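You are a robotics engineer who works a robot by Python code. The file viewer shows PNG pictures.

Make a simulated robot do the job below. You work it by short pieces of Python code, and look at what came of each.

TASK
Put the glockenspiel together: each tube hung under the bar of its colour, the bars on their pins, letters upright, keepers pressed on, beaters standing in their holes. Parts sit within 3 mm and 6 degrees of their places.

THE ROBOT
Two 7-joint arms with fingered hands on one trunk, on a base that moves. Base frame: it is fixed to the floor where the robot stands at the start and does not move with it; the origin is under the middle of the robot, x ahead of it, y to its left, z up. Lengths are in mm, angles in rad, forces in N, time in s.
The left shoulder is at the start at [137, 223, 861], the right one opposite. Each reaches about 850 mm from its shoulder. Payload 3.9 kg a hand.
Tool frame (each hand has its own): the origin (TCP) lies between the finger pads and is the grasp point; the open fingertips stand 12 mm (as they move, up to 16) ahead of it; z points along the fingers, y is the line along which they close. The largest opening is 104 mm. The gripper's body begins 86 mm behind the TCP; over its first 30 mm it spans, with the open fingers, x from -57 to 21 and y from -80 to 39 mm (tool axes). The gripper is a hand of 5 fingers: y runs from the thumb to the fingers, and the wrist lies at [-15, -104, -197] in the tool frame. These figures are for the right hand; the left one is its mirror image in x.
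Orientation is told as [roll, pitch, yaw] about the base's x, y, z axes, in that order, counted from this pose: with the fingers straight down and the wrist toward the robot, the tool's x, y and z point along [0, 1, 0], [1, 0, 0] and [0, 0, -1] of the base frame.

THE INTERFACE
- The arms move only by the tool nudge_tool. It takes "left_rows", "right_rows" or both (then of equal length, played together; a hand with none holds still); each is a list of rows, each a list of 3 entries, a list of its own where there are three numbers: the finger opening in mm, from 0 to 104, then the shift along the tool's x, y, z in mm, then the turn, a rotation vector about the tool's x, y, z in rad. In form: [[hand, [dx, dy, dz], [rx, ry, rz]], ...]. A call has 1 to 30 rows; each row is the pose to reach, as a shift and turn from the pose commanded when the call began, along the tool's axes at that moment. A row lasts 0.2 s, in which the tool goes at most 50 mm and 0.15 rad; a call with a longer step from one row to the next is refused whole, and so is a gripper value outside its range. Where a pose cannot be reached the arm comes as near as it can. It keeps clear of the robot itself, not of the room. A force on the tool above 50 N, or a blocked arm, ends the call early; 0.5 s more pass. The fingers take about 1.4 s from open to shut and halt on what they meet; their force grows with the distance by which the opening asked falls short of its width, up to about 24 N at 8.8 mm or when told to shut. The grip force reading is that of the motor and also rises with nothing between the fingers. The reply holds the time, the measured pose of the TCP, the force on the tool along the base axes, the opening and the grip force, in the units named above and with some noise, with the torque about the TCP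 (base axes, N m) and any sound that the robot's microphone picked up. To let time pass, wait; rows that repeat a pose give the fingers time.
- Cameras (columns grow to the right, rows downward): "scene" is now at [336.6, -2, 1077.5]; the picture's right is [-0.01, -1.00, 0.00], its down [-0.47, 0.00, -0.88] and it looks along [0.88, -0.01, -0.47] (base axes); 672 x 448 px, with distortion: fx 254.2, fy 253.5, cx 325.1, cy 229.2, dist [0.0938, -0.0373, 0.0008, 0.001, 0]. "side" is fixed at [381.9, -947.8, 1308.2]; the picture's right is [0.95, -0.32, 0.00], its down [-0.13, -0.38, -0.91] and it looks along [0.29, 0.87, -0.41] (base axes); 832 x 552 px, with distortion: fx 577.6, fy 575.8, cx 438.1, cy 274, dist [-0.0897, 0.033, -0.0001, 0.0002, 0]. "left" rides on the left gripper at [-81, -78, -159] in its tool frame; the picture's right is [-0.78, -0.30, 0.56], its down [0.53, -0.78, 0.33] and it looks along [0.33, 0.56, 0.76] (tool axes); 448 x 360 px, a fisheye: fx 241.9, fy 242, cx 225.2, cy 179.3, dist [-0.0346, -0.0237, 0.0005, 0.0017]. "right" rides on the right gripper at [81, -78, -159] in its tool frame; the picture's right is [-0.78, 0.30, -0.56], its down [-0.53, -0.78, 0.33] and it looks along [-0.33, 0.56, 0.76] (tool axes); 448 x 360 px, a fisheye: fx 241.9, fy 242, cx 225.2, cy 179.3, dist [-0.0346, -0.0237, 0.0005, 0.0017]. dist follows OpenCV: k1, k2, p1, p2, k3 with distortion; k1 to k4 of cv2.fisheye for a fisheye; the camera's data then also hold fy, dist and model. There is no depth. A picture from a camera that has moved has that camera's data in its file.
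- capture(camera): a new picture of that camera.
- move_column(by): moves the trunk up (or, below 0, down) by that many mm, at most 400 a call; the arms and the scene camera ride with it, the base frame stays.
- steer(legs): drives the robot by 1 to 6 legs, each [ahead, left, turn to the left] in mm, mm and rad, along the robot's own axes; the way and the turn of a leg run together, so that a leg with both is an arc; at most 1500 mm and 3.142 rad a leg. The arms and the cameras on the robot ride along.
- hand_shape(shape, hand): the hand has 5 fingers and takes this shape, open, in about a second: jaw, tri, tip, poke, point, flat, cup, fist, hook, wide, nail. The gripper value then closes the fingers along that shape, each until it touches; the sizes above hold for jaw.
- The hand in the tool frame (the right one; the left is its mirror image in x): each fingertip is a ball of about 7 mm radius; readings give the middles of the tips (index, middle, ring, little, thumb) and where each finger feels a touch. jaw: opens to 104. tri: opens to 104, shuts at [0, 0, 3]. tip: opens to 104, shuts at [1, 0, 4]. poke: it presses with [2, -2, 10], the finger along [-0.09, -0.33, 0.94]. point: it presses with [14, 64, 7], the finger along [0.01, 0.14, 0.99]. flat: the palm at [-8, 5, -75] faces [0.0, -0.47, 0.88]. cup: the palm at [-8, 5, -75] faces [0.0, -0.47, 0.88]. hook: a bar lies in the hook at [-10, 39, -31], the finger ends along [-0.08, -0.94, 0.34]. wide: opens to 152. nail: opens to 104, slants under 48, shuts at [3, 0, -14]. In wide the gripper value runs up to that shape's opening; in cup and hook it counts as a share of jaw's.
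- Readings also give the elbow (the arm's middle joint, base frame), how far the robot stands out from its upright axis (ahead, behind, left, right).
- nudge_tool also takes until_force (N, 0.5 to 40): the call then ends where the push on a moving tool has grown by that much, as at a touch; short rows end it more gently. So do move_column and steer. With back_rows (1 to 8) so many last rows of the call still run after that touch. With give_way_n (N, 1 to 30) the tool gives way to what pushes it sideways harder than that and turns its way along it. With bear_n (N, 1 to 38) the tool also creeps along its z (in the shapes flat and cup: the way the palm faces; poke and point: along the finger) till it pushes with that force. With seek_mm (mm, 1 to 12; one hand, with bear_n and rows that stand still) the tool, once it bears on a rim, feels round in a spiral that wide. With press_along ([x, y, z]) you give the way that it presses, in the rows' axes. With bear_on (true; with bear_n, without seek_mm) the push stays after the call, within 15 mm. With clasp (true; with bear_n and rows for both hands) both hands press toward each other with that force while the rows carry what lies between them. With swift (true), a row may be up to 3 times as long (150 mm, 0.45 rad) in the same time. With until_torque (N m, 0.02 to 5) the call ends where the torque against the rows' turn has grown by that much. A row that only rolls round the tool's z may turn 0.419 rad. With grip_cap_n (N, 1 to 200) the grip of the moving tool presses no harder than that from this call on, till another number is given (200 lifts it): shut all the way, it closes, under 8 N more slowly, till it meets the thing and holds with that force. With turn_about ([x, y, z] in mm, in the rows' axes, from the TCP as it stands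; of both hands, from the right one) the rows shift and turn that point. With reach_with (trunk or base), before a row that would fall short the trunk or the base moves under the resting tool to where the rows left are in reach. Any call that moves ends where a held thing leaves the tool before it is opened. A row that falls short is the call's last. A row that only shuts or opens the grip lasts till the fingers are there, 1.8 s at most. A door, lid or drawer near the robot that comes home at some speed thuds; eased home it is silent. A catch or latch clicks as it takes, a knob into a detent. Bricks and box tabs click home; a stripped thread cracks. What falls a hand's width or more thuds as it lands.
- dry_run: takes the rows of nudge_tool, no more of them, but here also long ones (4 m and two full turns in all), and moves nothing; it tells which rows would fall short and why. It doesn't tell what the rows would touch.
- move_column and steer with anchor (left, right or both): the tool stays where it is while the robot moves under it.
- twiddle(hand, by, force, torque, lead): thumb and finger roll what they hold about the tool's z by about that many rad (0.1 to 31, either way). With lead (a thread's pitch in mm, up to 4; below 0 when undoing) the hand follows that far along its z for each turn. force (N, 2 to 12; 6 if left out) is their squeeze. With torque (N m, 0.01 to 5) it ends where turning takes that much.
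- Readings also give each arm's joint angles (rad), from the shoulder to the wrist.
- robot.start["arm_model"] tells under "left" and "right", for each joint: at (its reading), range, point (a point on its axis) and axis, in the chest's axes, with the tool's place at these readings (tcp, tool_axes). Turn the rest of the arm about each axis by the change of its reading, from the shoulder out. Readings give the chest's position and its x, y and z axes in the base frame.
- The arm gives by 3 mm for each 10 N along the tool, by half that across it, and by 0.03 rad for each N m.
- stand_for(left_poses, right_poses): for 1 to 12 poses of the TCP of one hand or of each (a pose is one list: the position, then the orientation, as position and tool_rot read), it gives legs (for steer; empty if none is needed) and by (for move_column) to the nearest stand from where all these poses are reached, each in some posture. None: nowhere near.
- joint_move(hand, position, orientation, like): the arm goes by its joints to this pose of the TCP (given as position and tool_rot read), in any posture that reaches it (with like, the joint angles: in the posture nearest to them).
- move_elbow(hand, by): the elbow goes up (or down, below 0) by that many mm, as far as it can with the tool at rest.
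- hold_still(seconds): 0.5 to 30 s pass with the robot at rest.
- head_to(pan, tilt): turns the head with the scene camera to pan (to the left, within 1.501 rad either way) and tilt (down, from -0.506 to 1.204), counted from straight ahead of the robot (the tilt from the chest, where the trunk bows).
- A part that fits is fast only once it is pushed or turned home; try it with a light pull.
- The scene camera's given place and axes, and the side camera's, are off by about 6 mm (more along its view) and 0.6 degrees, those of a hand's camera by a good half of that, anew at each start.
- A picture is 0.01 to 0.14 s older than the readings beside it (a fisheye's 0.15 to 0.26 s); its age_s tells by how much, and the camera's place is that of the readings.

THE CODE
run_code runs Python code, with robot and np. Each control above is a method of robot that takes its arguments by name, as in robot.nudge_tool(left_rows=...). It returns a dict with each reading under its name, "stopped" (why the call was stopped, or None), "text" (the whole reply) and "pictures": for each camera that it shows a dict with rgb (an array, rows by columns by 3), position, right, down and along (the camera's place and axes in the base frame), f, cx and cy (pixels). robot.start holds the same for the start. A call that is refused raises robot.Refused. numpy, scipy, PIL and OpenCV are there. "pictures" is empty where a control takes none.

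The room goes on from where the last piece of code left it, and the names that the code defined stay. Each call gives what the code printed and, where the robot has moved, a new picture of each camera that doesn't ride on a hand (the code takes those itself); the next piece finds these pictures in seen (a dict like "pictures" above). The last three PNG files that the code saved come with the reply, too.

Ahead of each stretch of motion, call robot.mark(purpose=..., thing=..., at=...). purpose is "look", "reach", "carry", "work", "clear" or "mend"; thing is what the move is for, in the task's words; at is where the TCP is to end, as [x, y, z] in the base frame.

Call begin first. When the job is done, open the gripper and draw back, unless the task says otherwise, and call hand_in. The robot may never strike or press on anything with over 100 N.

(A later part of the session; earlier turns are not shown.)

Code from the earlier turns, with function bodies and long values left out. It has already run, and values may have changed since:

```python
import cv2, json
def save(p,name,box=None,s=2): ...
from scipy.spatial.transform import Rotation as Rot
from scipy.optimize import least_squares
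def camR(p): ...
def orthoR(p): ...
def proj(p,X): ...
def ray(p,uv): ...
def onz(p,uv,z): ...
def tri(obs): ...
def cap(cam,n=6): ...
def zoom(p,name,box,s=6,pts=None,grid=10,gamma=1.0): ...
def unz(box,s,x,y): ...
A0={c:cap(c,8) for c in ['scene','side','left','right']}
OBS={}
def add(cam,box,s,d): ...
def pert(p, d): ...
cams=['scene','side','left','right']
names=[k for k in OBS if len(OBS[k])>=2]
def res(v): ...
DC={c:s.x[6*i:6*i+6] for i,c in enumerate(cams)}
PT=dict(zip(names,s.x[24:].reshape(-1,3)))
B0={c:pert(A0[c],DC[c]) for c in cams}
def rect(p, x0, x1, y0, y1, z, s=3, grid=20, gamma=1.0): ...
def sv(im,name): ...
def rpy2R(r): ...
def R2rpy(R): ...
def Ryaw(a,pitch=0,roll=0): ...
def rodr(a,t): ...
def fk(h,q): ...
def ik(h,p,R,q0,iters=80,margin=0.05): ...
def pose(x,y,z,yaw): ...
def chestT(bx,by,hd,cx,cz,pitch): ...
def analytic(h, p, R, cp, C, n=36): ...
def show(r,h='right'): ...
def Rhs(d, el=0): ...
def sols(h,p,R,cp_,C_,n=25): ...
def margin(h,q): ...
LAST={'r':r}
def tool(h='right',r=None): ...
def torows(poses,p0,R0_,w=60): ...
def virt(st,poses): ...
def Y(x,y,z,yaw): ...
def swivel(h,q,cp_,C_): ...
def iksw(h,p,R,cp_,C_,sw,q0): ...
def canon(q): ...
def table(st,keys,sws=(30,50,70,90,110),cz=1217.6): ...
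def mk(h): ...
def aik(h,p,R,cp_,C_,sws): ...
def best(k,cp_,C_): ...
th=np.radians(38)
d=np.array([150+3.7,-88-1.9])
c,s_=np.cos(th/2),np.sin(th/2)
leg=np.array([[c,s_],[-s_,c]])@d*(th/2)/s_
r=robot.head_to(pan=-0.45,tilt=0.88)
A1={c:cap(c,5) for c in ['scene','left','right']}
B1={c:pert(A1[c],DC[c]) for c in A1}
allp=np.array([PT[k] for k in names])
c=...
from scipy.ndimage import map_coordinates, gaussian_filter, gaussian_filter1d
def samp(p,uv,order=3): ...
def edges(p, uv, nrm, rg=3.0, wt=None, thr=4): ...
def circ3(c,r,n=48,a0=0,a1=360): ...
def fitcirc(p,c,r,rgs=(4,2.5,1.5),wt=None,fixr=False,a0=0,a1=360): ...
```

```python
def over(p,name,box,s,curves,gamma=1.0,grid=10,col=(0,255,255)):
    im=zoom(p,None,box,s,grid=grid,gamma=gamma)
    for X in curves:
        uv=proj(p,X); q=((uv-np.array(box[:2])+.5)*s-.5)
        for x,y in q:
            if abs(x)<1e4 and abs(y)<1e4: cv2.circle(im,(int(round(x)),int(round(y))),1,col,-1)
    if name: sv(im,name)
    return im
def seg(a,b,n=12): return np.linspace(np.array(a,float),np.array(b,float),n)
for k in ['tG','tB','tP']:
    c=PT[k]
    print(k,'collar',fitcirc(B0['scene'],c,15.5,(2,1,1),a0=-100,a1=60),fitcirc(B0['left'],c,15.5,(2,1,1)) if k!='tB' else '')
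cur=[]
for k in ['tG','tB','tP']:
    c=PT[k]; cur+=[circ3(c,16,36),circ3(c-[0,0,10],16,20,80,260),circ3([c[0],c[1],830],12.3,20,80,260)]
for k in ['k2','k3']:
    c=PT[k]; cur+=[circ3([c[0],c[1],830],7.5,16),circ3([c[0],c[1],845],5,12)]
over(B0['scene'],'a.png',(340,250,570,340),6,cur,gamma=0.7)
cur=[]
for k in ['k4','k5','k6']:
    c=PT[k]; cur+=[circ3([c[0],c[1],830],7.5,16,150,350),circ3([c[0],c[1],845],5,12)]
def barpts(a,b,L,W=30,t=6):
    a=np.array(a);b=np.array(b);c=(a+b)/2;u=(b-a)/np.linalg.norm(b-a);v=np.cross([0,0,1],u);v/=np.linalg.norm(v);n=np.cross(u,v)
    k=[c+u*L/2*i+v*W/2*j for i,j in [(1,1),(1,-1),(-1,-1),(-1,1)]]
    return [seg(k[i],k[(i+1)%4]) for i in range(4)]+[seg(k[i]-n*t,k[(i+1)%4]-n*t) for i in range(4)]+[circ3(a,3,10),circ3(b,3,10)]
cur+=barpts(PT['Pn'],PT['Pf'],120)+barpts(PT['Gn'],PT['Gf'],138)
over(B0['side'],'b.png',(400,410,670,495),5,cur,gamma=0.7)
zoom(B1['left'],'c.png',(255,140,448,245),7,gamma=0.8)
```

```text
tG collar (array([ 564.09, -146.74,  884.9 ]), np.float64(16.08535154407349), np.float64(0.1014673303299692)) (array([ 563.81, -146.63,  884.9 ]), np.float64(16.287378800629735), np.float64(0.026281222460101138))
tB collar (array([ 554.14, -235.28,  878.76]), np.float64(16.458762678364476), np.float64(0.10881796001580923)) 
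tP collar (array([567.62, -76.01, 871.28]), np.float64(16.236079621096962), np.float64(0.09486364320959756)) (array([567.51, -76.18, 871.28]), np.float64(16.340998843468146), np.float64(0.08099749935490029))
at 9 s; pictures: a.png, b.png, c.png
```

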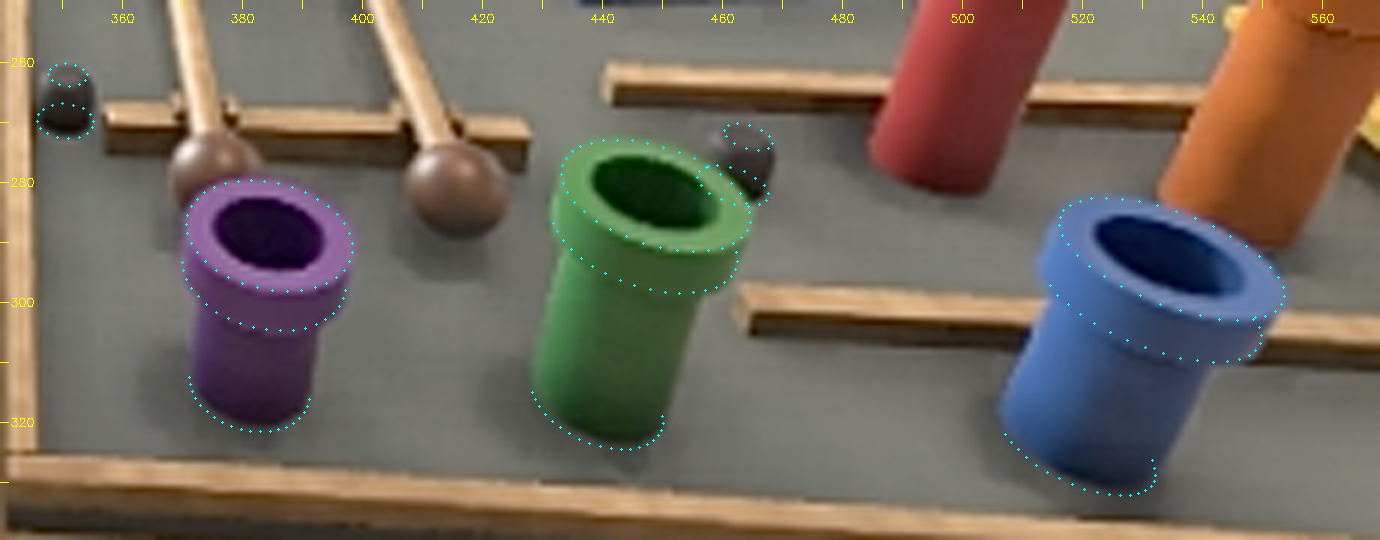

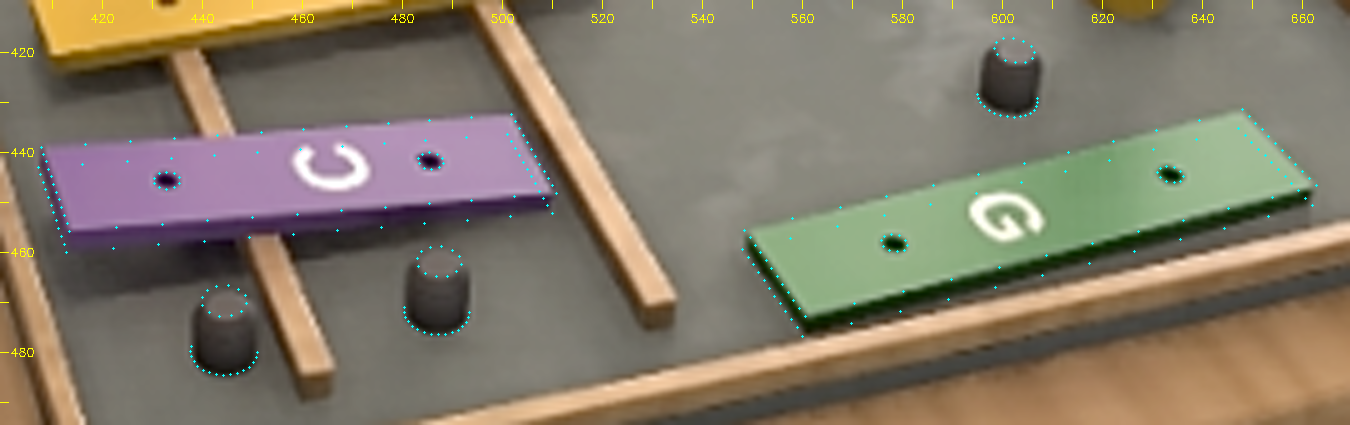

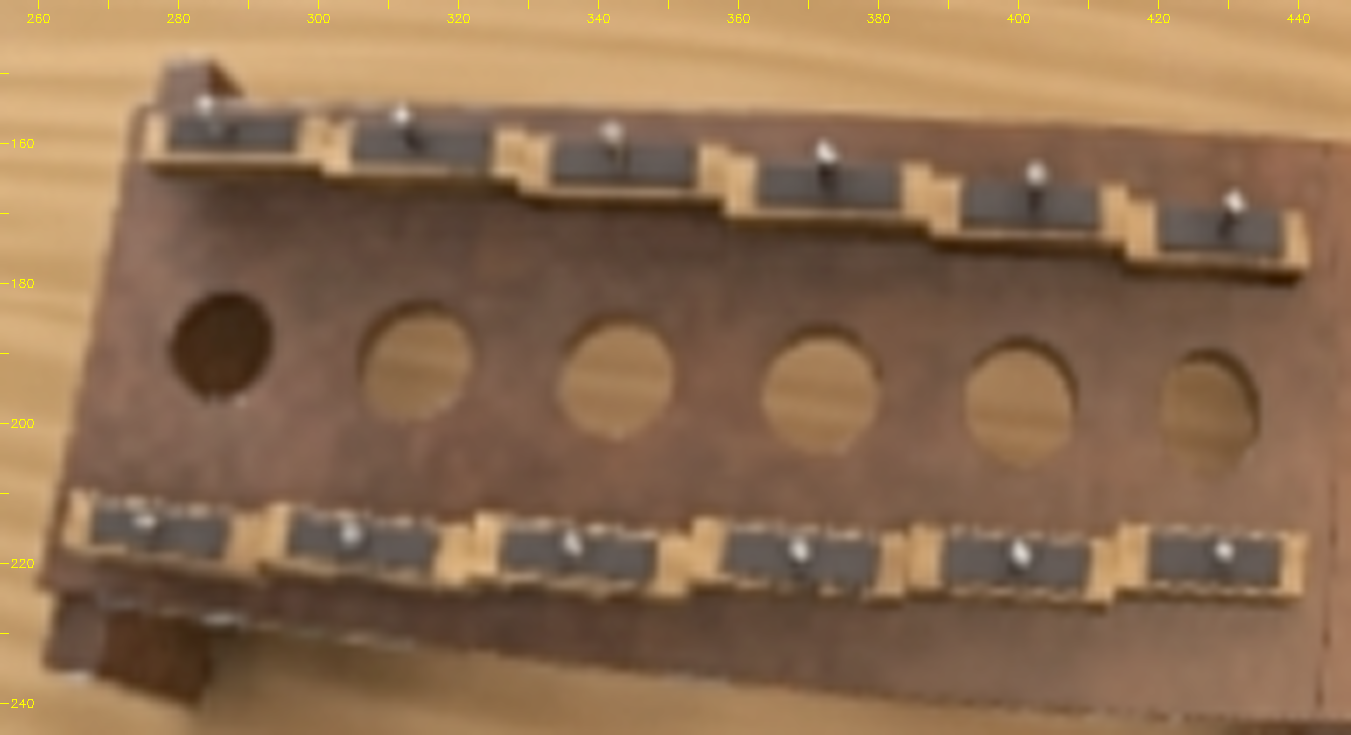

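```python
for i in range(3):
    x=robot.capture(camera='right'); print(x['text'][:600].replace('\n',' | ')); p=x['pictures']['right']; print(p['position'],p['right'],p['along'],p['age_s'])
np.set_printoptions(precision=4)
for nm,p,rr,h in [('r0',A0['right'],robot.start,'right'),('r1',A1['right'],LAST['r'],'right'),('l0',A0['left'],robot.start,'left'),('l1',A1['left'],LAST['r'],'left')]:
    pp,RR=tool(h,rr); print(nm,RR.T@(p['position']-pp),(orthoR(p)@RR).ravel())
np.set_printoptions(precision=2)
```

```text
taken
[ 503.1  -74.2 1327.6] [ 0.71 -0.43  0.56] [ 0.64  0.08 -0.76] 0.212
taken
[ 503.1  -74.2 1327.6] [ 0.71 -0.43  0.56] [ 0.64  0.08 -0.76] 0.212
taken
[ 503.1  -74.2 1327.6] [ 0.71 -0.43  0.56] [ 0.64  0.08 -0.76] 0.212
r0 [  84.4741  -78.2318 -158.6314] [-0.7759  0.2949 -0.5577 -0.5336 -0.7784  0.3308 -0.3365  0.5542  0.7613]
r1 [  81.4881  -77.6707 -159.0598] [-0.7767  0.2942 -0.557  -0.5334 -0.7775  0.3332 -0.335   0.5559  0.7608]
l0 [ -82.2519  -78.6392 -156.6689] [-0.777  -0.2967  0.5552  0.5355 -0.7752  0.3352  0.3309  0.5577  0.7612]
l1 [ -81.8199  -79.241  -156.488 ] [-0.7766 -0.2974  0.5554  0.535  -0.7768  0.3321  0.3327  0.555   0.7624]
at 9 s; pictures: none, as the robot has not moved
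```

```python
MLOG={'left':[],'right':[]}
def logmount(h,p,rr):
    pp,RR=tool(h,rr); MLOG[h].append((RR.T@(p['position']-pp),orthoR(p)@RR))
for p,rr,h in [(A0['right'],robot.start,'right'),(A1['right'],LAST['r'],'right'),(A0['left'],robot.start,'left'),(A1['left'],LAST['r'],'left')]: logmount(h,p,rr)
def mount(h):
    nom=np.array([81,-78,-159.])*([1,1,1] if h=='right' else [-1,1,1])
    t=(sum(m[0] for m in MLOG[h])+nom*6)/(len(MLOG[h])+6); U,S_,Vt=np.linalg.svd(sum(m[1] for m in MLOG[h])); return t,U@Vt
MT={h:mount(h) for h in MLOG}
MT['right']=(np.array([81,-78,-159.]),MT['right'][1]); MT['left']=(np.array([-81,-78,-159.]),MT['left'][1])
def tool_of(p,h='right'):
    t,M=MT[h]; R=orthoR(p).T@M; return p['position']-R@t,R
def cam_at(h,pos,R):
    t,M=MT[h]; q={k:v for k,v in A0[h].items() if k not in('rgb','_f')}; q['position']=pos+R@t; q['right'],q['down'],q['along']=M@R.T; return q
for c in [((470,470,980),-30),((470,470,980),-45),((490,480,980),-40)]:
    q=cam_at('left',np.array(c[0],float),Ryaw(c[1])); print(c,q['position'],proj(q,[PT[k] for k in ['np1','fp1','np6','fp6','bhN']]).round().tolist(),analytic('left',np.array(c[0],float),Ryaw(c[1]),np.array(r['chest position']),np.array(r['chest axes']).T))
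# general adjustment: views -> observations
VIEWS={'s0':('scene',A0['scene']),'d0':('side',A0['side']),'l0':('left',A0['left']),'r0':('right',A0['right']),'s1':('scene',A1['scene']),'l1':('left',A1['left']),'r1':('right',A1['right'])}
VO=[]  # (view, point, uv, sigma px)
for k,d in OBS.items():
    if k in('cNL','cFL'): continue
    for c,uv in d.items():
        sg=0.5 if k[:2] in('np','fp') or k[0] in 'bk' and k[:2]!='bh' or k in('t1','t2','fFR','fNR') else 0.25
        if c=='right' and k[0]=='h': sg=0.6
        VO.append([{'scene':'s0','side':'d0','left':'l0','right':'r0'}[c],k,uv,sg])
def addv(v,box,s,d,sg=0.3):
    for k,(x,y) in d.items(): VO.append([v,k,unz(box,s,x,y),sg])
addv('l1',(255,140),7,dict(fp1=(205,104),fp2=(402,116),fp3=(611,133),fp4=(825,154),fp5=(1036,175),fp6=(1234,202),np1=(145,521),np2=(351,535),np3=(573,544),np4=(800,551),np5=(1021,554),np6=(1224,551)),0.5)
addv('l1',(255,140),7,dict(h1=(222,345),h2=(415,359),h3=(616,375),h4=(821,389),h5=(1020,401),h6=(1209,411)),0.3)
def blob(p,uv,rad,dark=True,it=4):
    # centre of a small dark spot
    uv=np.array(uv,float); g=np.arange(-rad,rad+.01,rad/8); dx,dy=np.meshgrid(g,g); rr=np.hypot(dx,dy)
    for _ in range(it):
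        I=samp(p,np.stack([uv[0]+dx,uv[1]+dy],-1)).sum(-1); I=I if dark else -I
        bg=np.median(I[(rr>rad*.8)&(rr<=rad)]); w=np.clip(bg-I,0,None)*(rr<=rad); w=np.clip(w-0.3*w.max(),0,None)
        if w.sum()==0: return uv,0
        uv+=np.array([(w*dx).sum(),(w*dy).sum()])/w.sum()
    return uv,w.max()
for v,p,ks in [('s1',B1['scene'],['bhF','bhN','D1','D2','R1','R2','A1','A2','Ef','En','Gf','Gn','Pf','Pn']),('r1',B1['right'],['bhF','bhN','D2','R2','A2','Gf'])]:
    for k in ks:
        u0=proj(p,PT[k])[0]; uv,w=blob(p,u0,2.6 if v=='s1' else 3.5); VO.append([v,k,uv,0.25]); print(v,k,(uv-u0).round(1),round(w),end='; ')
    for k in ['tP','tG','tB','tO','tR','tY']:
        c,rr,e=fitcirc(p,PT[k],10.5,(2,1.5,1),wt=(1,1,1)); VO.append([v,k,proj(p,c)[0],0.2])
FP=['x0','y0','yaw','pitch','zd','zn','zf','sp']
SPR=np.array([1,2**(-2/24),2**(-4/24),2**(-7/24),2**(-9/24),2**(-12/24)])
def framepts(f):
    x0,y0,yaw,pit,zd,zn,zf,sp=f; u=np.array([np.cos(yaw),np.sin(yaw),0]);v=np.array([-np.sin(yaw),np.cos(yaw),0]);o={}
    for i in range(6):
        c=np.array([x0,y0,0])+v*pit*(2.5-i)
        o['h%d'%(i+1)]=c+[0,0,zd];o['np%d'%(i+1)]=c-u*sp*SPR[i]/2+[0,0,zn];o['fp%d'%(i+1)]=c+u*sp*SPR[i]/2+[0,0,zf]
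    return o
FR=np.array([630.3,232.8,0,46.3,906.4,929,937.5,93.2])
SIGM={'scene':[4,4,6,.007,.007,.007],'side':[4,4,6,.007,.007,.007],'left':[2.5,2.5,4,.005,.005,.005],'right':[2.5,2.5,4,.005,.005,.005]}
def adjust(verbose=True):
    global FR,DC
    fk_=set(framepts(FR)); free=sorted({o[1] for o in VO if o[1] not in fk_}); ix={k:i for i,k in enumerate(free)}
    byv={}
    for o in VO: byv.setdefault(o[0],[]).append(o)
    def f(x,split=False):
        P=framepts(x[24:32]); X=x[32:].reshape(-1,3); out=[x[:24]/np.concatenate([SIGM[c] for c in cams]),(X-np.array([PT[k] for k in free])).ravel()/30]; sp={}
        for v,os_ in byv.items():
            c,p=VIEWS[v]; q=pert(p,x[6*cams.index(c):6*cams.index(c)+6])
            e=proj(q,[P[o[1]] if o[1] in P else X[ix[o[1]]] for o in os_])-np.array([o[2] for o in os_]); sp[v]=e
            out.append((e/np.array([o[3] for o in os_])[:,None]).ravel())
        return sp if split else np.concatenate(out)
    s=least_squares(f,np.r_[np.concatenate([DC[c] for c in cams]),FR,np.array([PT[k] for k in free]).ravel()],loss='soft_l1',x_scale='jac')
    DC={c:s.x[6*i:6*i+6] for i,c in enumerate(cams)}; FR=s.x[24:32]; PT.update(framepts(FR)); PT.update(dict(zip(free,s.x[32:].reshape(-1,3))))
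    if verbose:
        for c in cams: print(c,DC[c][:3],np.degrees(DC[c][3:]))
        print('frame',dict(zip(FP,np.round(FR,4).tolist())))
        print({v:(np.median(e,0).round(2).tolist(),round(float(np.sqrt((e**2).mean())),2)) for v,e in f(s.x,True).items()})
print(); adjust()
for k in ['tP','tB','tG','tY','tO','tR','D1','En','bhN']: print(k,PT[k])
```

```text
((470, 470, 980), -30) [ 361.95  438.85 1139.  ] [[240.0, 108.0], [197.0, 91.0], [302.0, 6.0], [271.0, 3.0], [315.0, 1.0]] (np.float64(571.1990461025624), array([92., 79., 66., 57.]))
((470, 470, 980), -45) [ 357.57  467.88 1139.  ] [[214.0, 124.0], [170.0, 118.0], [253.0, 20.0], [224.0, 24.0], [265.0, 13.0]] (np.float64(598.5217102473205), array([98., 88., 79., 73.]))
((490, 480, 980), -40) [ 378.18  468.09 1139.  ] [[236.0, 113.0], [189.0, 104.0], [280.0, 10.0], [249.0, 12.0], [291.0, 5.0]] (np.float64(609.9819141949373), array([93., 85., 78., 73.]))
s1 bhF [-0.1 -0.1] 254; s1 bhN [-0.  -0.2] 222; s1 D1 [0.2 0.1] 160; s1 D2 [ 0.2 -0.3] 137; s1 R1 [ 0.2 -0.1] 169; s1 R2 [ 0.1 -0.2] 121; s1 A1 [ 0.  -0.1] 195; s1 A2 [-0. -0.] 180; s1 Ef [ 0.2 -0.2] 252; s1 En [0.1 0.1] 272; s1 Gf [ 0.3 -0.1] 156; s1 Gn [0.5 0.1] 179; s1 Pf [0.6 0.2] 163; s1 Pn [0.1 0.1] 180; r1 bhF [ 0.5 -1.7] 156; r1 bhN [ 0.6 -1.8] 123; r1 D2 [-2.1 -8.2] 13; r1 R2 [ 0.4 -0.8] 40; r1 A2 [ 0.5 -1.1] 49; r1 Gf [-2.7 -3.4] 42; 
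scene [ 0.8   3.41 -8.01] [-0.14 -0.09  0.27]
side [0.49 2.35 2.06] [-0.16  0.11  0.01]
left [-0.27  1.38  1.95] [-0.09 -0.25 -0.17]
right [-3.22  6.89 -3.2 ] [-0.06  0.58  0.11]
frame {'x0': 628.5394, 'y0': 235.9261, 'yaw': 0.0088, 'pitch': 46.6789, 'zd': 902.5636, 'zn': 925.5223, 'zf': 934.0956, 'sp': 93.1852}
{'s0': ([-0.03, -0.01], 0.15), 'd0': ([-0.03, 0.01], 0.2), 'l0': ([-0.0, 0.05], 0.29), 'r0': ([0.04, -0.04], 0.37), 'l1': ([0.09, -0.09], 0.21), 's1': ([-0.01, 0.02], 0.1), 'r1': ([-0.15, 0.06], 1.71)}
tP [565.59 -76.56 867.71]
tB [ 552.26 -237.29  875.58]
tG [ 561.81 -147.7   881.62]
tY [ 819.57 -432.32  892.46]
tO [ 619.56 -316.01  899.76]
tR [ 637.3  -258.84  909.09]
D1 [ 841.66 -203.84  833.03]
En [ 569.89 -369.55  841.88]
bhN [600.44  64.57 902.55]
at 9 s; pictures: none, as the robot has not moved
```

```python
VO=[o for o in VO if not(o[0]=='r1' and o[1] in('D2','Gf'))]
adjust()
CH=(np.array(r['chest position']),np.array(r['chest axes']).T)
for c in [((480,490,1030),(-40,0,0)),((480,500,1030),(-20,0,-15)),((490,510,1020),(0,0,-25)),((490,510,1020),(10,0,-35)),((490,510,1020),(15,-10,-35)),((480,510,1000),(20,-10,-40))]:
    R=Ryaw(0); R=Rot.from_euler('x',c[1][2],degrees=True).as_matrix()@Rot.from_euler('y',c[1][1],degrees=True).as_matrix()@Ryaw(c[1][0])
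    p=np.array(c[0],float); q=cam_at('left',p,R)
    print(c,q['position'].round(),proj(q,[PT[k] for k in ['np1','fp1','np6','fp6','bhN']]).round().tolist(),analytic('left',p,R,*CH),'fingers',(p+R@[0,60,0]).round())
```

```text
scene [ 0.85  4.28 -7.48] [-0.09 -0.07  0.28]
side [0.29 3.6  1.89] [-0.14  0.15 -0.04]
left [0.31 1.29 2.38] [-0.07 -0.27 -0.16]
right [-2.86  8.12 -2.19] [0.03 0.54 0.15]
frame {'x0': 629.0724, 'y0': 235.9232, 'yaw': 0.0084, 'pitch': 46.7194, 'zd': 901.6575, 'zn': 924.5966, 'zf': 933.2422, 'sp': 93.2598}
{'s0': ([-0.03, -0.0], 0.15), 'd0': ([-0.02, 0.01], 0.2), 'l0': ([-0.03, 0.07], 0.3), 'r0': ([0.06, -0.03], 0.36), 'l1': ([0.09, -0.1], 0.21), 's1': ([0.0, 0.01], 0.1), 'r1': ([-0.14, 0.06], 0.26)}
((480, 490, 1030), (-40, 0, 0)) [ 368.  478. 1189.] [[254.0, 126.0], [208.0, 118.0], [290.0, 28.0], [260.0, 28.0], [299.0, 22.0]] (np.float64(610.0957199732555), array([97., 89., 82., 77.])) fingers [ 526.  451. 1030.]
((480, 500, 1030), (-20, 0, -15)) [ 379.  493. 1196.] [[290.0, 138.0], [250.0, 111.0], [359.0, 66.0], [332.0, 54.0], [368.0, 65.0]] (np.float64(620.5846543901044), array([92., 87., 82., 79.])) fingers [ 536.  480. 1035.]
((490, 510, 1020), (0, 0, -25)) [ 412.  504. 1198.] [[322.0, 152.0], [293.0, 108.0], [409.0, 111.0], [389.0, 87.0], [417.0, 113.0]] (np.float64(626.4973053141703), array([86., 83., 79., 78.])) fingers [ 550.  510. 1020.]
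((490, 510, 1020), (10, 0, -35)) [ 427.  525. 1204.] [[322.0, 169.0], [303.0, 118.0], [411.0, 150.0], [398.0, 122.0], [418.0, 153.0]] (np.float64(637.3295887645138), None) fingers [ 549.  519. 1014.]
((490, 510, 1020), (15, -10, -35)) [ 409.  514. 1197.] [[335.0, 192.0], [323.0, 141.0], [427.0, 185.0], [417.0, 156.0], [434.0, 189.0]] (np.float64(604.0606439215759), array([81., 73., 65., 61.])) fingers [ 547.  528. 1019.]
((480, 510, 1000), (20, -10, -40)) [ 407.  527. 1180.] [[336.0, 187.0], [328.0, 135.0], [425.0, 194.0], [418.0, 164.0], [430.0, 200.0]] (np.float64(606.6802850632727), array([82., 74., 66., 62.])) fingers [536. 532. 994.]
at 9 s; pictures: none, as the robot has not moved
```

```python
from scipy.spatial.transform import Slerp
from scipy.interpolate import PchipInterpolator
def now(h='right'):
    p=robot.capture(camera=h)['pictures'][h]; return tool_of(p,h)
def smoothpath(wps,step=42,rstep=0.125,ease=True,n=None,blend=35):
    # wps: (p,R,w); corners are rounded; returns poses per row
    P=[np.array(w[0],float) for w in wps]; Rs=Rot.from_matrix([w[1] for w in wps]); W=[w[2] for w in wps]
    L=[max(np.linalg.norm(P[i+1]-P[i]),(Rs[i].inv()*Rs[i+1]).magnitude()*step/rstep,1e-3) for i in range(len(P)-1)]
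    s=np.r_[0,np.cumsum(L)]; ss=np.linspace(0,s[-1],600); ds=ss[1]
    X=np.stack([np.interp(ss,s,np.array(P)[:,k]) for k in range(3)],1); Q=Slerp(s,Rs)(np.clip(ss,0,s[-1])).as_quat(); ww=np.interp(ss,s,W)
    for i in range(1,len(Q)):
        if Q[i]@Q[i-1]<0: Q[i]*=-1
    if len(P)>2 and blend>0:
        k=int(min(blend/ds,280)); D=np.hstack([X,Q]); De=np.vstack([2*D[0]-D[k:0:-1],D,2*D[-1]-D[-2:-k-2:-1]])
        ker=np.hanning(2*k+1); ker/=ker.sum(); D=np.stack([np.convolve(De[:,j],ker,'valid') for j in range(7)],1); X=D[:,:3];Q=D[:,3:]/np.linalg.norm(D[:,3:],axis=1)[:,None]
    if n is None: n=max(1,int(np.ceil(s[-1]/step))+(2 if ease and s[-1]>1.2*step else 0))
    v=np.ones(n)
    if ease and n>=4: v[0]=v[-1]=0.3; v[1]=v[-2]=0.7
    idx=np.cumsum(v)/v.sum()*599
    out=[]
    for t in idx:
        f=lambda A:np.array([np.interp(t,np.arange(600),A[:,j]) for j in range(A.shape[1])])
        out.append((f(X),Rot.from_quat(f(Q)).as_matrix(),float(np.interp(t,np.arange(600),ww))))
    return out
def dry(poses,h='right'):
    p0,R_=now(h); return robot.dry_run(**{h+'_rows':torows(poses,p0,R_)})['text']
seq=[]
for k,hk,yp,yh,L in [('tP','h6',65,80,40),('tB','h5',90,62,48),('tG','h4',70,62,54),('tY','h3',30,62,64)]:
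    a=PT[k];b=PT[hk]
    seq+=[Y(a[0]+10,a[1],940,yp),Y(a[0],a[1],a[2]-5,yp),Y(a[0]+20,a[1]+10,950+L,yp),Y(b[0],b[1],950+L,yh),Y(b[0],b[1],910,yh),Y(b[0],b[1],970,yh)]
print(dry(seq[:18]))
print(dry(seq[:6]+[Y(630,352,1030,62),Y(630,352,910,62)]))
for sw in [30,50,70,90]:
    print(sw,aik('right',np.array([575,-76,950.]),Ryaw(65),*CH,[sw]),aik('right',np.array([630,352,910.]),Ryaw(62),*CH,[sw]))
```

```text
right hand would fall short: row 5, 10, 11, 12, 16, 17, 18 (row 5: joint 1, 2 at its end (1 is at the shoulder); short by 17.0 mm and 0.0 rad; another posture of the arm reaches the last pose; with reach_with the robot looks for a place from which the rows are in reach)
right fingertips at the last pose, as now bent (base frame): [[651.0, 266.0, 968.0], [666.0, 259.0, 967.0], [681.0, 251.0, 971.0], [694.0, 242.0, 990.0], [601.0, 160.0, 969.0]]
right hand would fall short: row 5, 7, 8 (row 5: joint 1, 2 at its end (1 is at the shoulder); short by 17.0 mm and 0.0 rad; another posture of the arm reaches the last pose; with reach_with the robot looks for a place from which the rows are in reach)
right fingertips at the last pose, as now bent (base frame): [[652.0, 405.0, 907.0], [667.0, 398.0, 906.0], [682.0, 390.0, 910.0], [695.0, 381.0, 929.0], [602.0, 299.0, 909.0]]
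30 [array([ 0.09,  0.52,  0.13,  2.39,  0.81, -1.74, -0.03])] [array([ 1.08, -0.16, -0.68,  0.76,  0.42, -1.09,  0.17])]
50 [array([ 0.06,  0.83, -0.01,  2.39,  0.92, -1.49,  0.19])] [array([ 1.18, -0.08, -1.  ,  0.76,  0.68, -1.02,  0.31])]
70 [array([ 0.12,  1.15, -0.21,  2.39,  0.98, -1.21,  0.38])] [array([ 1.29, -0.02, -1.32,  0.76,  0.94, -0.93,  0.42])]
90 [array([ 0.74,  1.42, -0.96,  2.39,  0.98, -0.94,  0.6 ])] [array([ 1.41, -0.01, -1.64,  0.76,  1.21, -0.81,  0.5 ])]
at 9 s; pictures: scene, side
```

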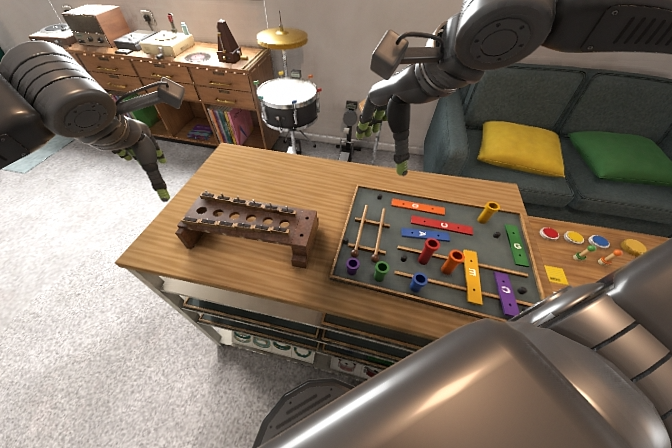

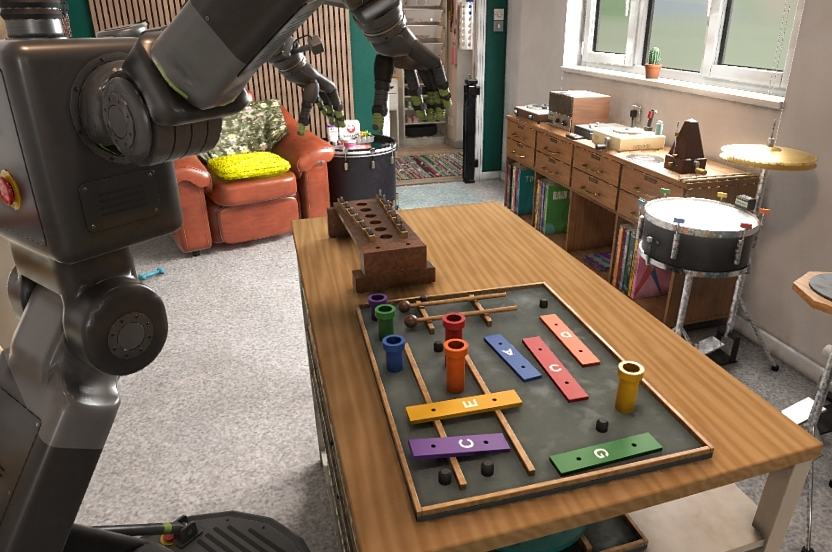

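```python
def play(poses,h='right',base=None,**kw):
    p0,R_=base or now(h)
    r=robot.nudge_tool(**{h+'_rows':torows(poses,p0,R_)},**kw); LAST['r']=r
    pa,Ra=now(h); LAST['tool']=(pa,Ra)
    e=pa-poses[-1][0]; er=np.degrees(Rot.from_matrix(Ra@poses[-1][1].T).as_rotvec())
    print('t %.1f'%r['clock'],'stop',r['stopped'],'| at',pa.round(1),'err',e.round(1),er.round(2),'| F',r[h+'_force'],'w',r[h+'_grip_width'],'gf',r[h+'_grip_force'],'| q',np.round(r[h+'_joint angles'],2),'elb',np.round(r[h+'_elbow']))
    known=('clock','left_','right_','trunk','robot x','stands','chest','head')
    ex=[l for l in r['text'].split('\n') if not l.startswith(known) or 'touch' in l]
    if ex: print('   ',ex)
    return r
WID={'left':104,'right':104}
def go(wps,h='right',pk={},**kw):
    b=now(h); poses=smoothpath([(b[0],b[1],WID[h])]+wps,**pk); assert len(poses)<=30,len(poses)
    WID[h]=poses[-1][2]; return play(poses,h,b,**kw)
RL=Rot.from_euler('x',-30,degrees=True).as_matrix()@Rot.from_euler('y',-8,degrees=True).as_matrix()@Ryaw(5)
pl=np.array([485,500,1020.])
print(dry([(pl,RL)],'left').split('\n')[0])
hov=np.array([582,-76,975.]); qt=aik('right',hov,Ryaw(65),*CH,[55])[0]; q0=np.array(LAST['r']['right_joint angles'])
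for t in np.linspace(0,1,6):
    P,R,pts,_=fk('right',q0+(qt-q0)*t); print((CH[0]+CH[1]@P).round(),(CH[0]+CH[1]@pts[3]).round())
robot.mark(purpose='clear',thing='frame',at=pl.tolist())
r=go([(pl,RL,104)],'left')
robot.mark(purpose='reach',thing='purple tube',at=hov.tolist())
r=robot.hand_shape(shape='tri',hand='right'); print(r['right_fingertips'],r['right_grip_width'])
r=robot.joint_move(hand='right',position=hov.tolist(),orientation=R2rpy(Ryaw(65)).tolist(),like=qt.tolist()); LAST['r']=r; print(r['text'])
A2={c:cap(c,5) for c in ['left','right']}
for h in A2: logmount(h,A2[h],r); print(h,tool_of(A2[h],h)[0],np.degrees(R2rpy(tool_of(A2[h],h)[1])))
allp=np.array(list(PT.values()))
zoom(A2['left'],'a.png',(224,60,448,260),5,pts=proj(pert(A2['left'],DC['left']),allp),grid=20)
zoom(A2['right'],'b.png',(0,0,448,360),3,pts=proj(pert(A2['right'],DC['right']),allp),grid=20)
```

```text
every row is in reach
[ 612.  -92. 1169.] [ 477. -463. 1399.]
[ 626. -117. 1132.] [ 498. -492. 1329.]
[ 630. -128. 1089.] [ 511. -505. 1252.]
[ 623. -124. 1045.] [ 515. -499. 1173.]
[ 607. -106. 1006.] [ 511. -477. 1097.]
[582. -77. 975.] [ 497. -439. 1029.]
t 12.2 stop None | at [ 483.9  501.6 1021.6] err [-1.1  1.6  1.6] [-0.05 -0.07  0.16] | F [-0.4, -0.8, 1.1] w 103.7 gf 0.0 | q [ 1.36  0.68 -1.15  0.78  2.04 -1.2  -0.43] elb [ 115.  406. 1163.]
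    ["left joints allow a turn about the tool's z of: [0.349, -1.92]"]
[[8.0, 57.9, 3.3], [-9.0, 58.6, 4.6], [-24.0, -6.5, -51.9], [-35.8, -9.3, -54.2], [0.3, -58.7, 1.5]] 102.0
Traceback (most recent call last):
  File "code24", line 26, in <module>
    r=robot.joint_move(hand='right',position=hov.tolist(),orientation=R2rpy(Ryaw(65)).tolist(),like=qt.tolist()); LAST['r']=r; print(r['text'])
Refused: it found no way there; nothing moved
at 13 s; pictures: scene, side
```

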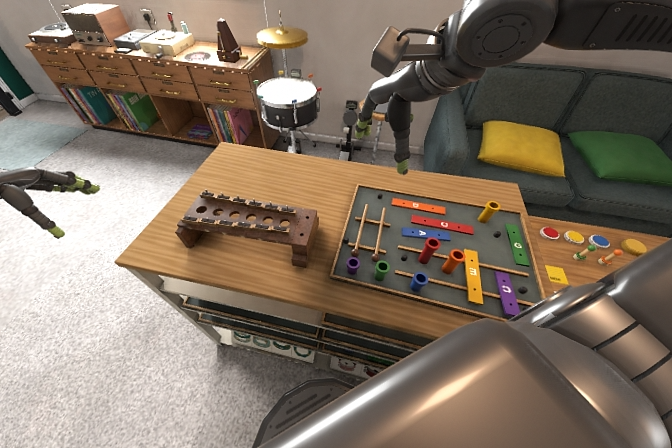

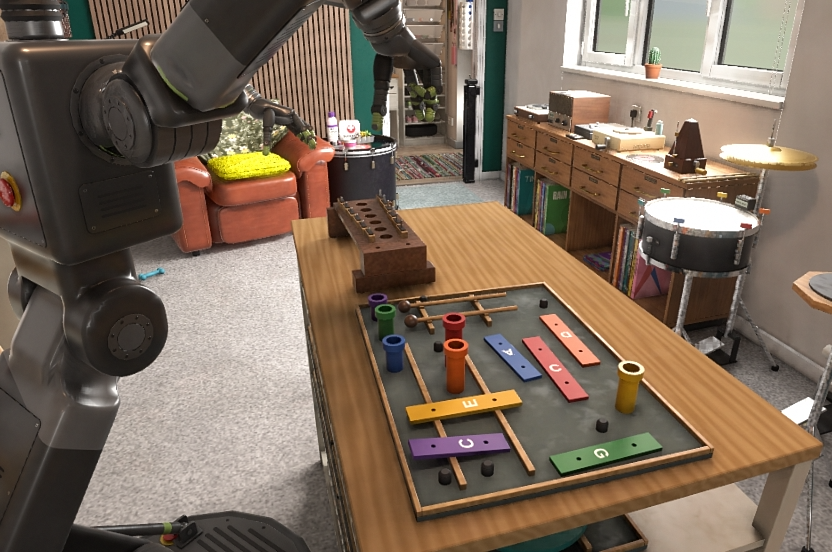

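```python
done=False
for hov,yw,sw in [((595,-76,975),70,65),((610,-76,985),70,65),((625,-70,1000),70,60),((640,-60,1020),70,60)]:
    hov=np.array(hov,float); qt=aik('right',hov,Ryaw(yw),*CH,[sw])[0]; print(hov,qt)
    robot.mark(purpose='reach',thing='purple tube',at=hov.tolist())
    try:
        r=robot.joint_move(hand='right',position=hov.tolist(),orientation=R2rpy(Ryaw(yw)).tolist(),like=qt.tolist()); LAST['r']=r; print(r['text']); done=True; break
    except robot.Refused as e: print('refused',e)
A2={c:cap(c,5) for c in ['left','right']}
for h in A2: print(h,tool_of(A2[h],h)[0],np.degrees(R2rpy(tool_of(A2[h],h)[1])))
allp=np.array(list(PT.values()))
zoom(A2['left'],'a.png',(224,60,448,260),5,pts=proj(pert(A2['left'],DC['left']),allp),grid=20)
zoom(A2['right'],'b.png',(0,0,448,360),3,pts=proj(pert(A2['right'],DC['right']),allp),grid=20)
```

```text
[595. -76. 975.] [ 0.19  1.11 -0.13  2.32  1.14 -1.29  0.2 ]
clock: 16.1
left_position: [486.1, 502.1, 1023.6]
left_tool_rot: [-0.536, -0.075, 0.145]
left_force: [0.2, -0.6, -0.8]
left_moment: [0.0, -0.03, 0.02]
left_grip_width: 103.7
left_grip_force: 0.1
left_shape: jaw
left_fingertips: [[-6.2, 57.4, 3.5], [10.4, 59.4, 3.7], [27.9, 60.8, 0.5], [43.0, 57.5, -19.0], [0.2, -59.1, 2.0]]
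left_joint angles: [1.358, 0.679, -1.164, 0.775, 2.046, -1.194, -0.435]
left_elbow: [117.2, 405.8, 1166.9]
right_position: [595.1, -76.6, 974.3]
right_tool_rot: [0.002, -0.003, 1.22]
right_force: [-0.4, -0.1, -0.6]
right_moment: [0.01, 0.0, 0.0]
right_grip_width: 102.0
right_grip_force: 0.0
right_shape: tri
right_fingertips: [[8.0, 57.9, 3.3], [-9.0, 58.6, 4.6], [-25.3, -6.8, -55.0], [-36.2, -8.8, -61.5], [-0.3, -59.5, 2.1]]
right_joint angles: [0.178, 1.129, -0.133, 2.328, 1.141, -1.262, 0.213]
right_elbow: [514.6, -463.1, 1082.0]
trunk travel left (down, up): [-333.0, 59.0]
robot x, y, heading: [153.7, -92.1, 0.66]
stands out: [708.0, 347.0, 487.0, 598.0]
chest position: [132.6, -104.6, 1218.7]
chest axes: [[0.7906, 0.6122, -0.0149], [-0.6123, 0.7907, 0.0002], [0.0119, 0.009, 0.9999]]
head pan, tilt: [-0.452, 0.88]
left [ 486.13  500.55 1021.29] [-30.66  -4.44   8.37]
right [594.79 -75.07 975.18] [ 0.21 -0.14 70.1 ]
at 16 s; pictures: scene, side, a.png, b.png
```

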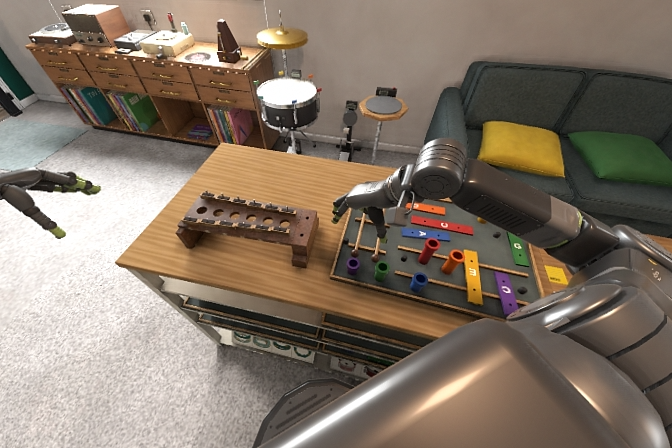

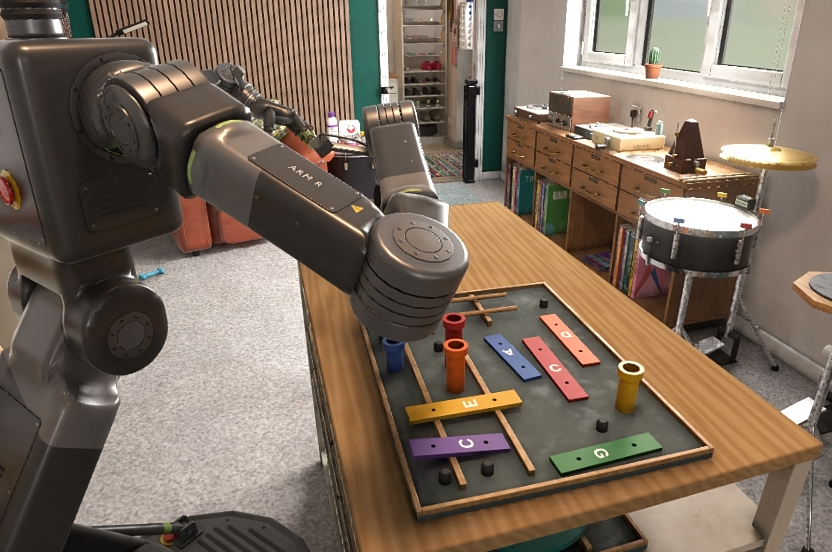

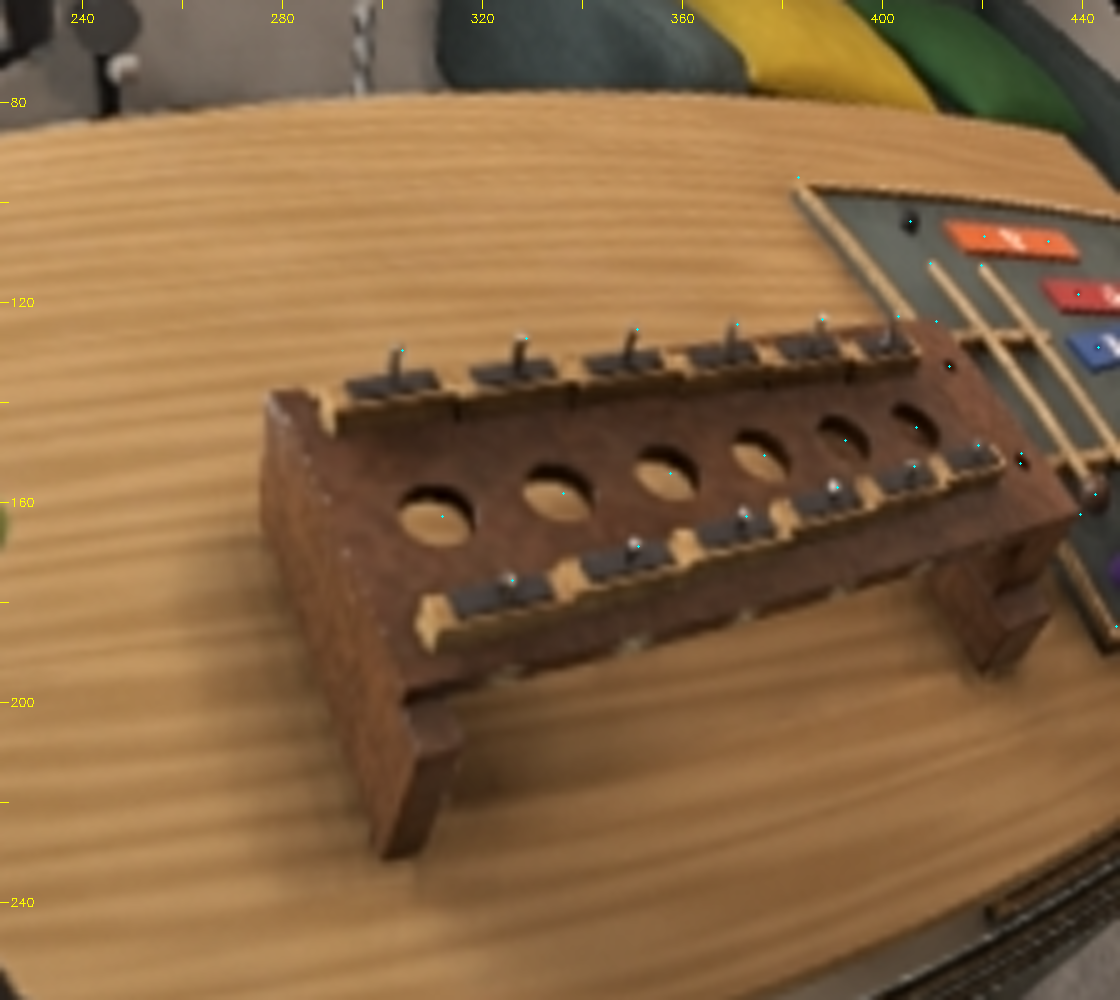

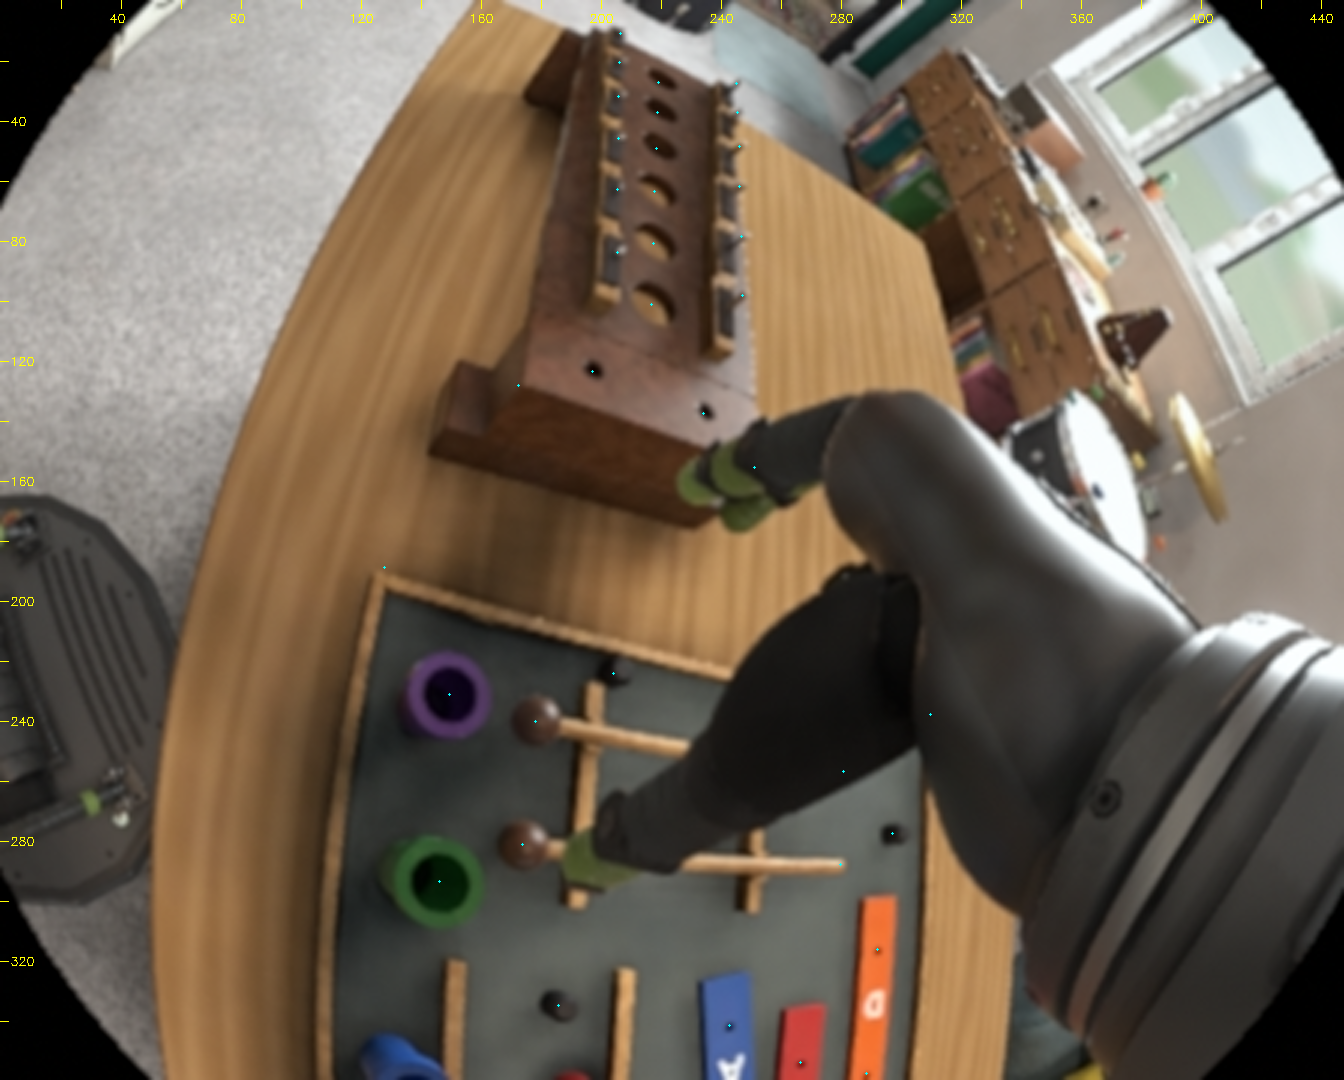

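```python
for i in range(3):
    r=robot.hold_still(seconds=0.5); LAST['r']=r
    a=now('right'); b=now('left')
    print(r['right_position'],a[0],np.degrees(R2rpy(a[1])),r['right_joint angles'],'|',r['left_position'],b[0],r['chest position'])
```

```text
[595.1, -76.6, 974.4] [594.82 -75.07 975.31] [ 0.2  -0.14 70.1 ] [0.178, 1.129, -0.133, 2.328, 1.141, -1.262, 0.213] | [486.1, 502.0, 1023.7] [ 486.25  500.54 1021.3 ] [132.6, -104.6, 1218.7]
[595.2, -76.6, 974.4] [594.83 -75.07 975.31] [ 0.2  -0.15 70.09] [0.178, 1.129, -0.133, 2.328, 1.141, -1.262, 0.213] | [486.1, 502.1, 1023.7] [ 486.15  500.55 1021.3 ] [132.6, -104.6, 1218.7]
[595.1, -76.6, 974.4] [594.81 -75.07 975.3 ] [ 0.21 -0.14 70.09] [0.178, 1.129, -0.133, 2.328, 1.141, -1.262, 0.213] | [486.1, 502.1, 1023.7] [ 486.15  500.56 1021.3 ] [132.6, -104.6, 1218.7]
at 18 s; pictures: scene, side
```

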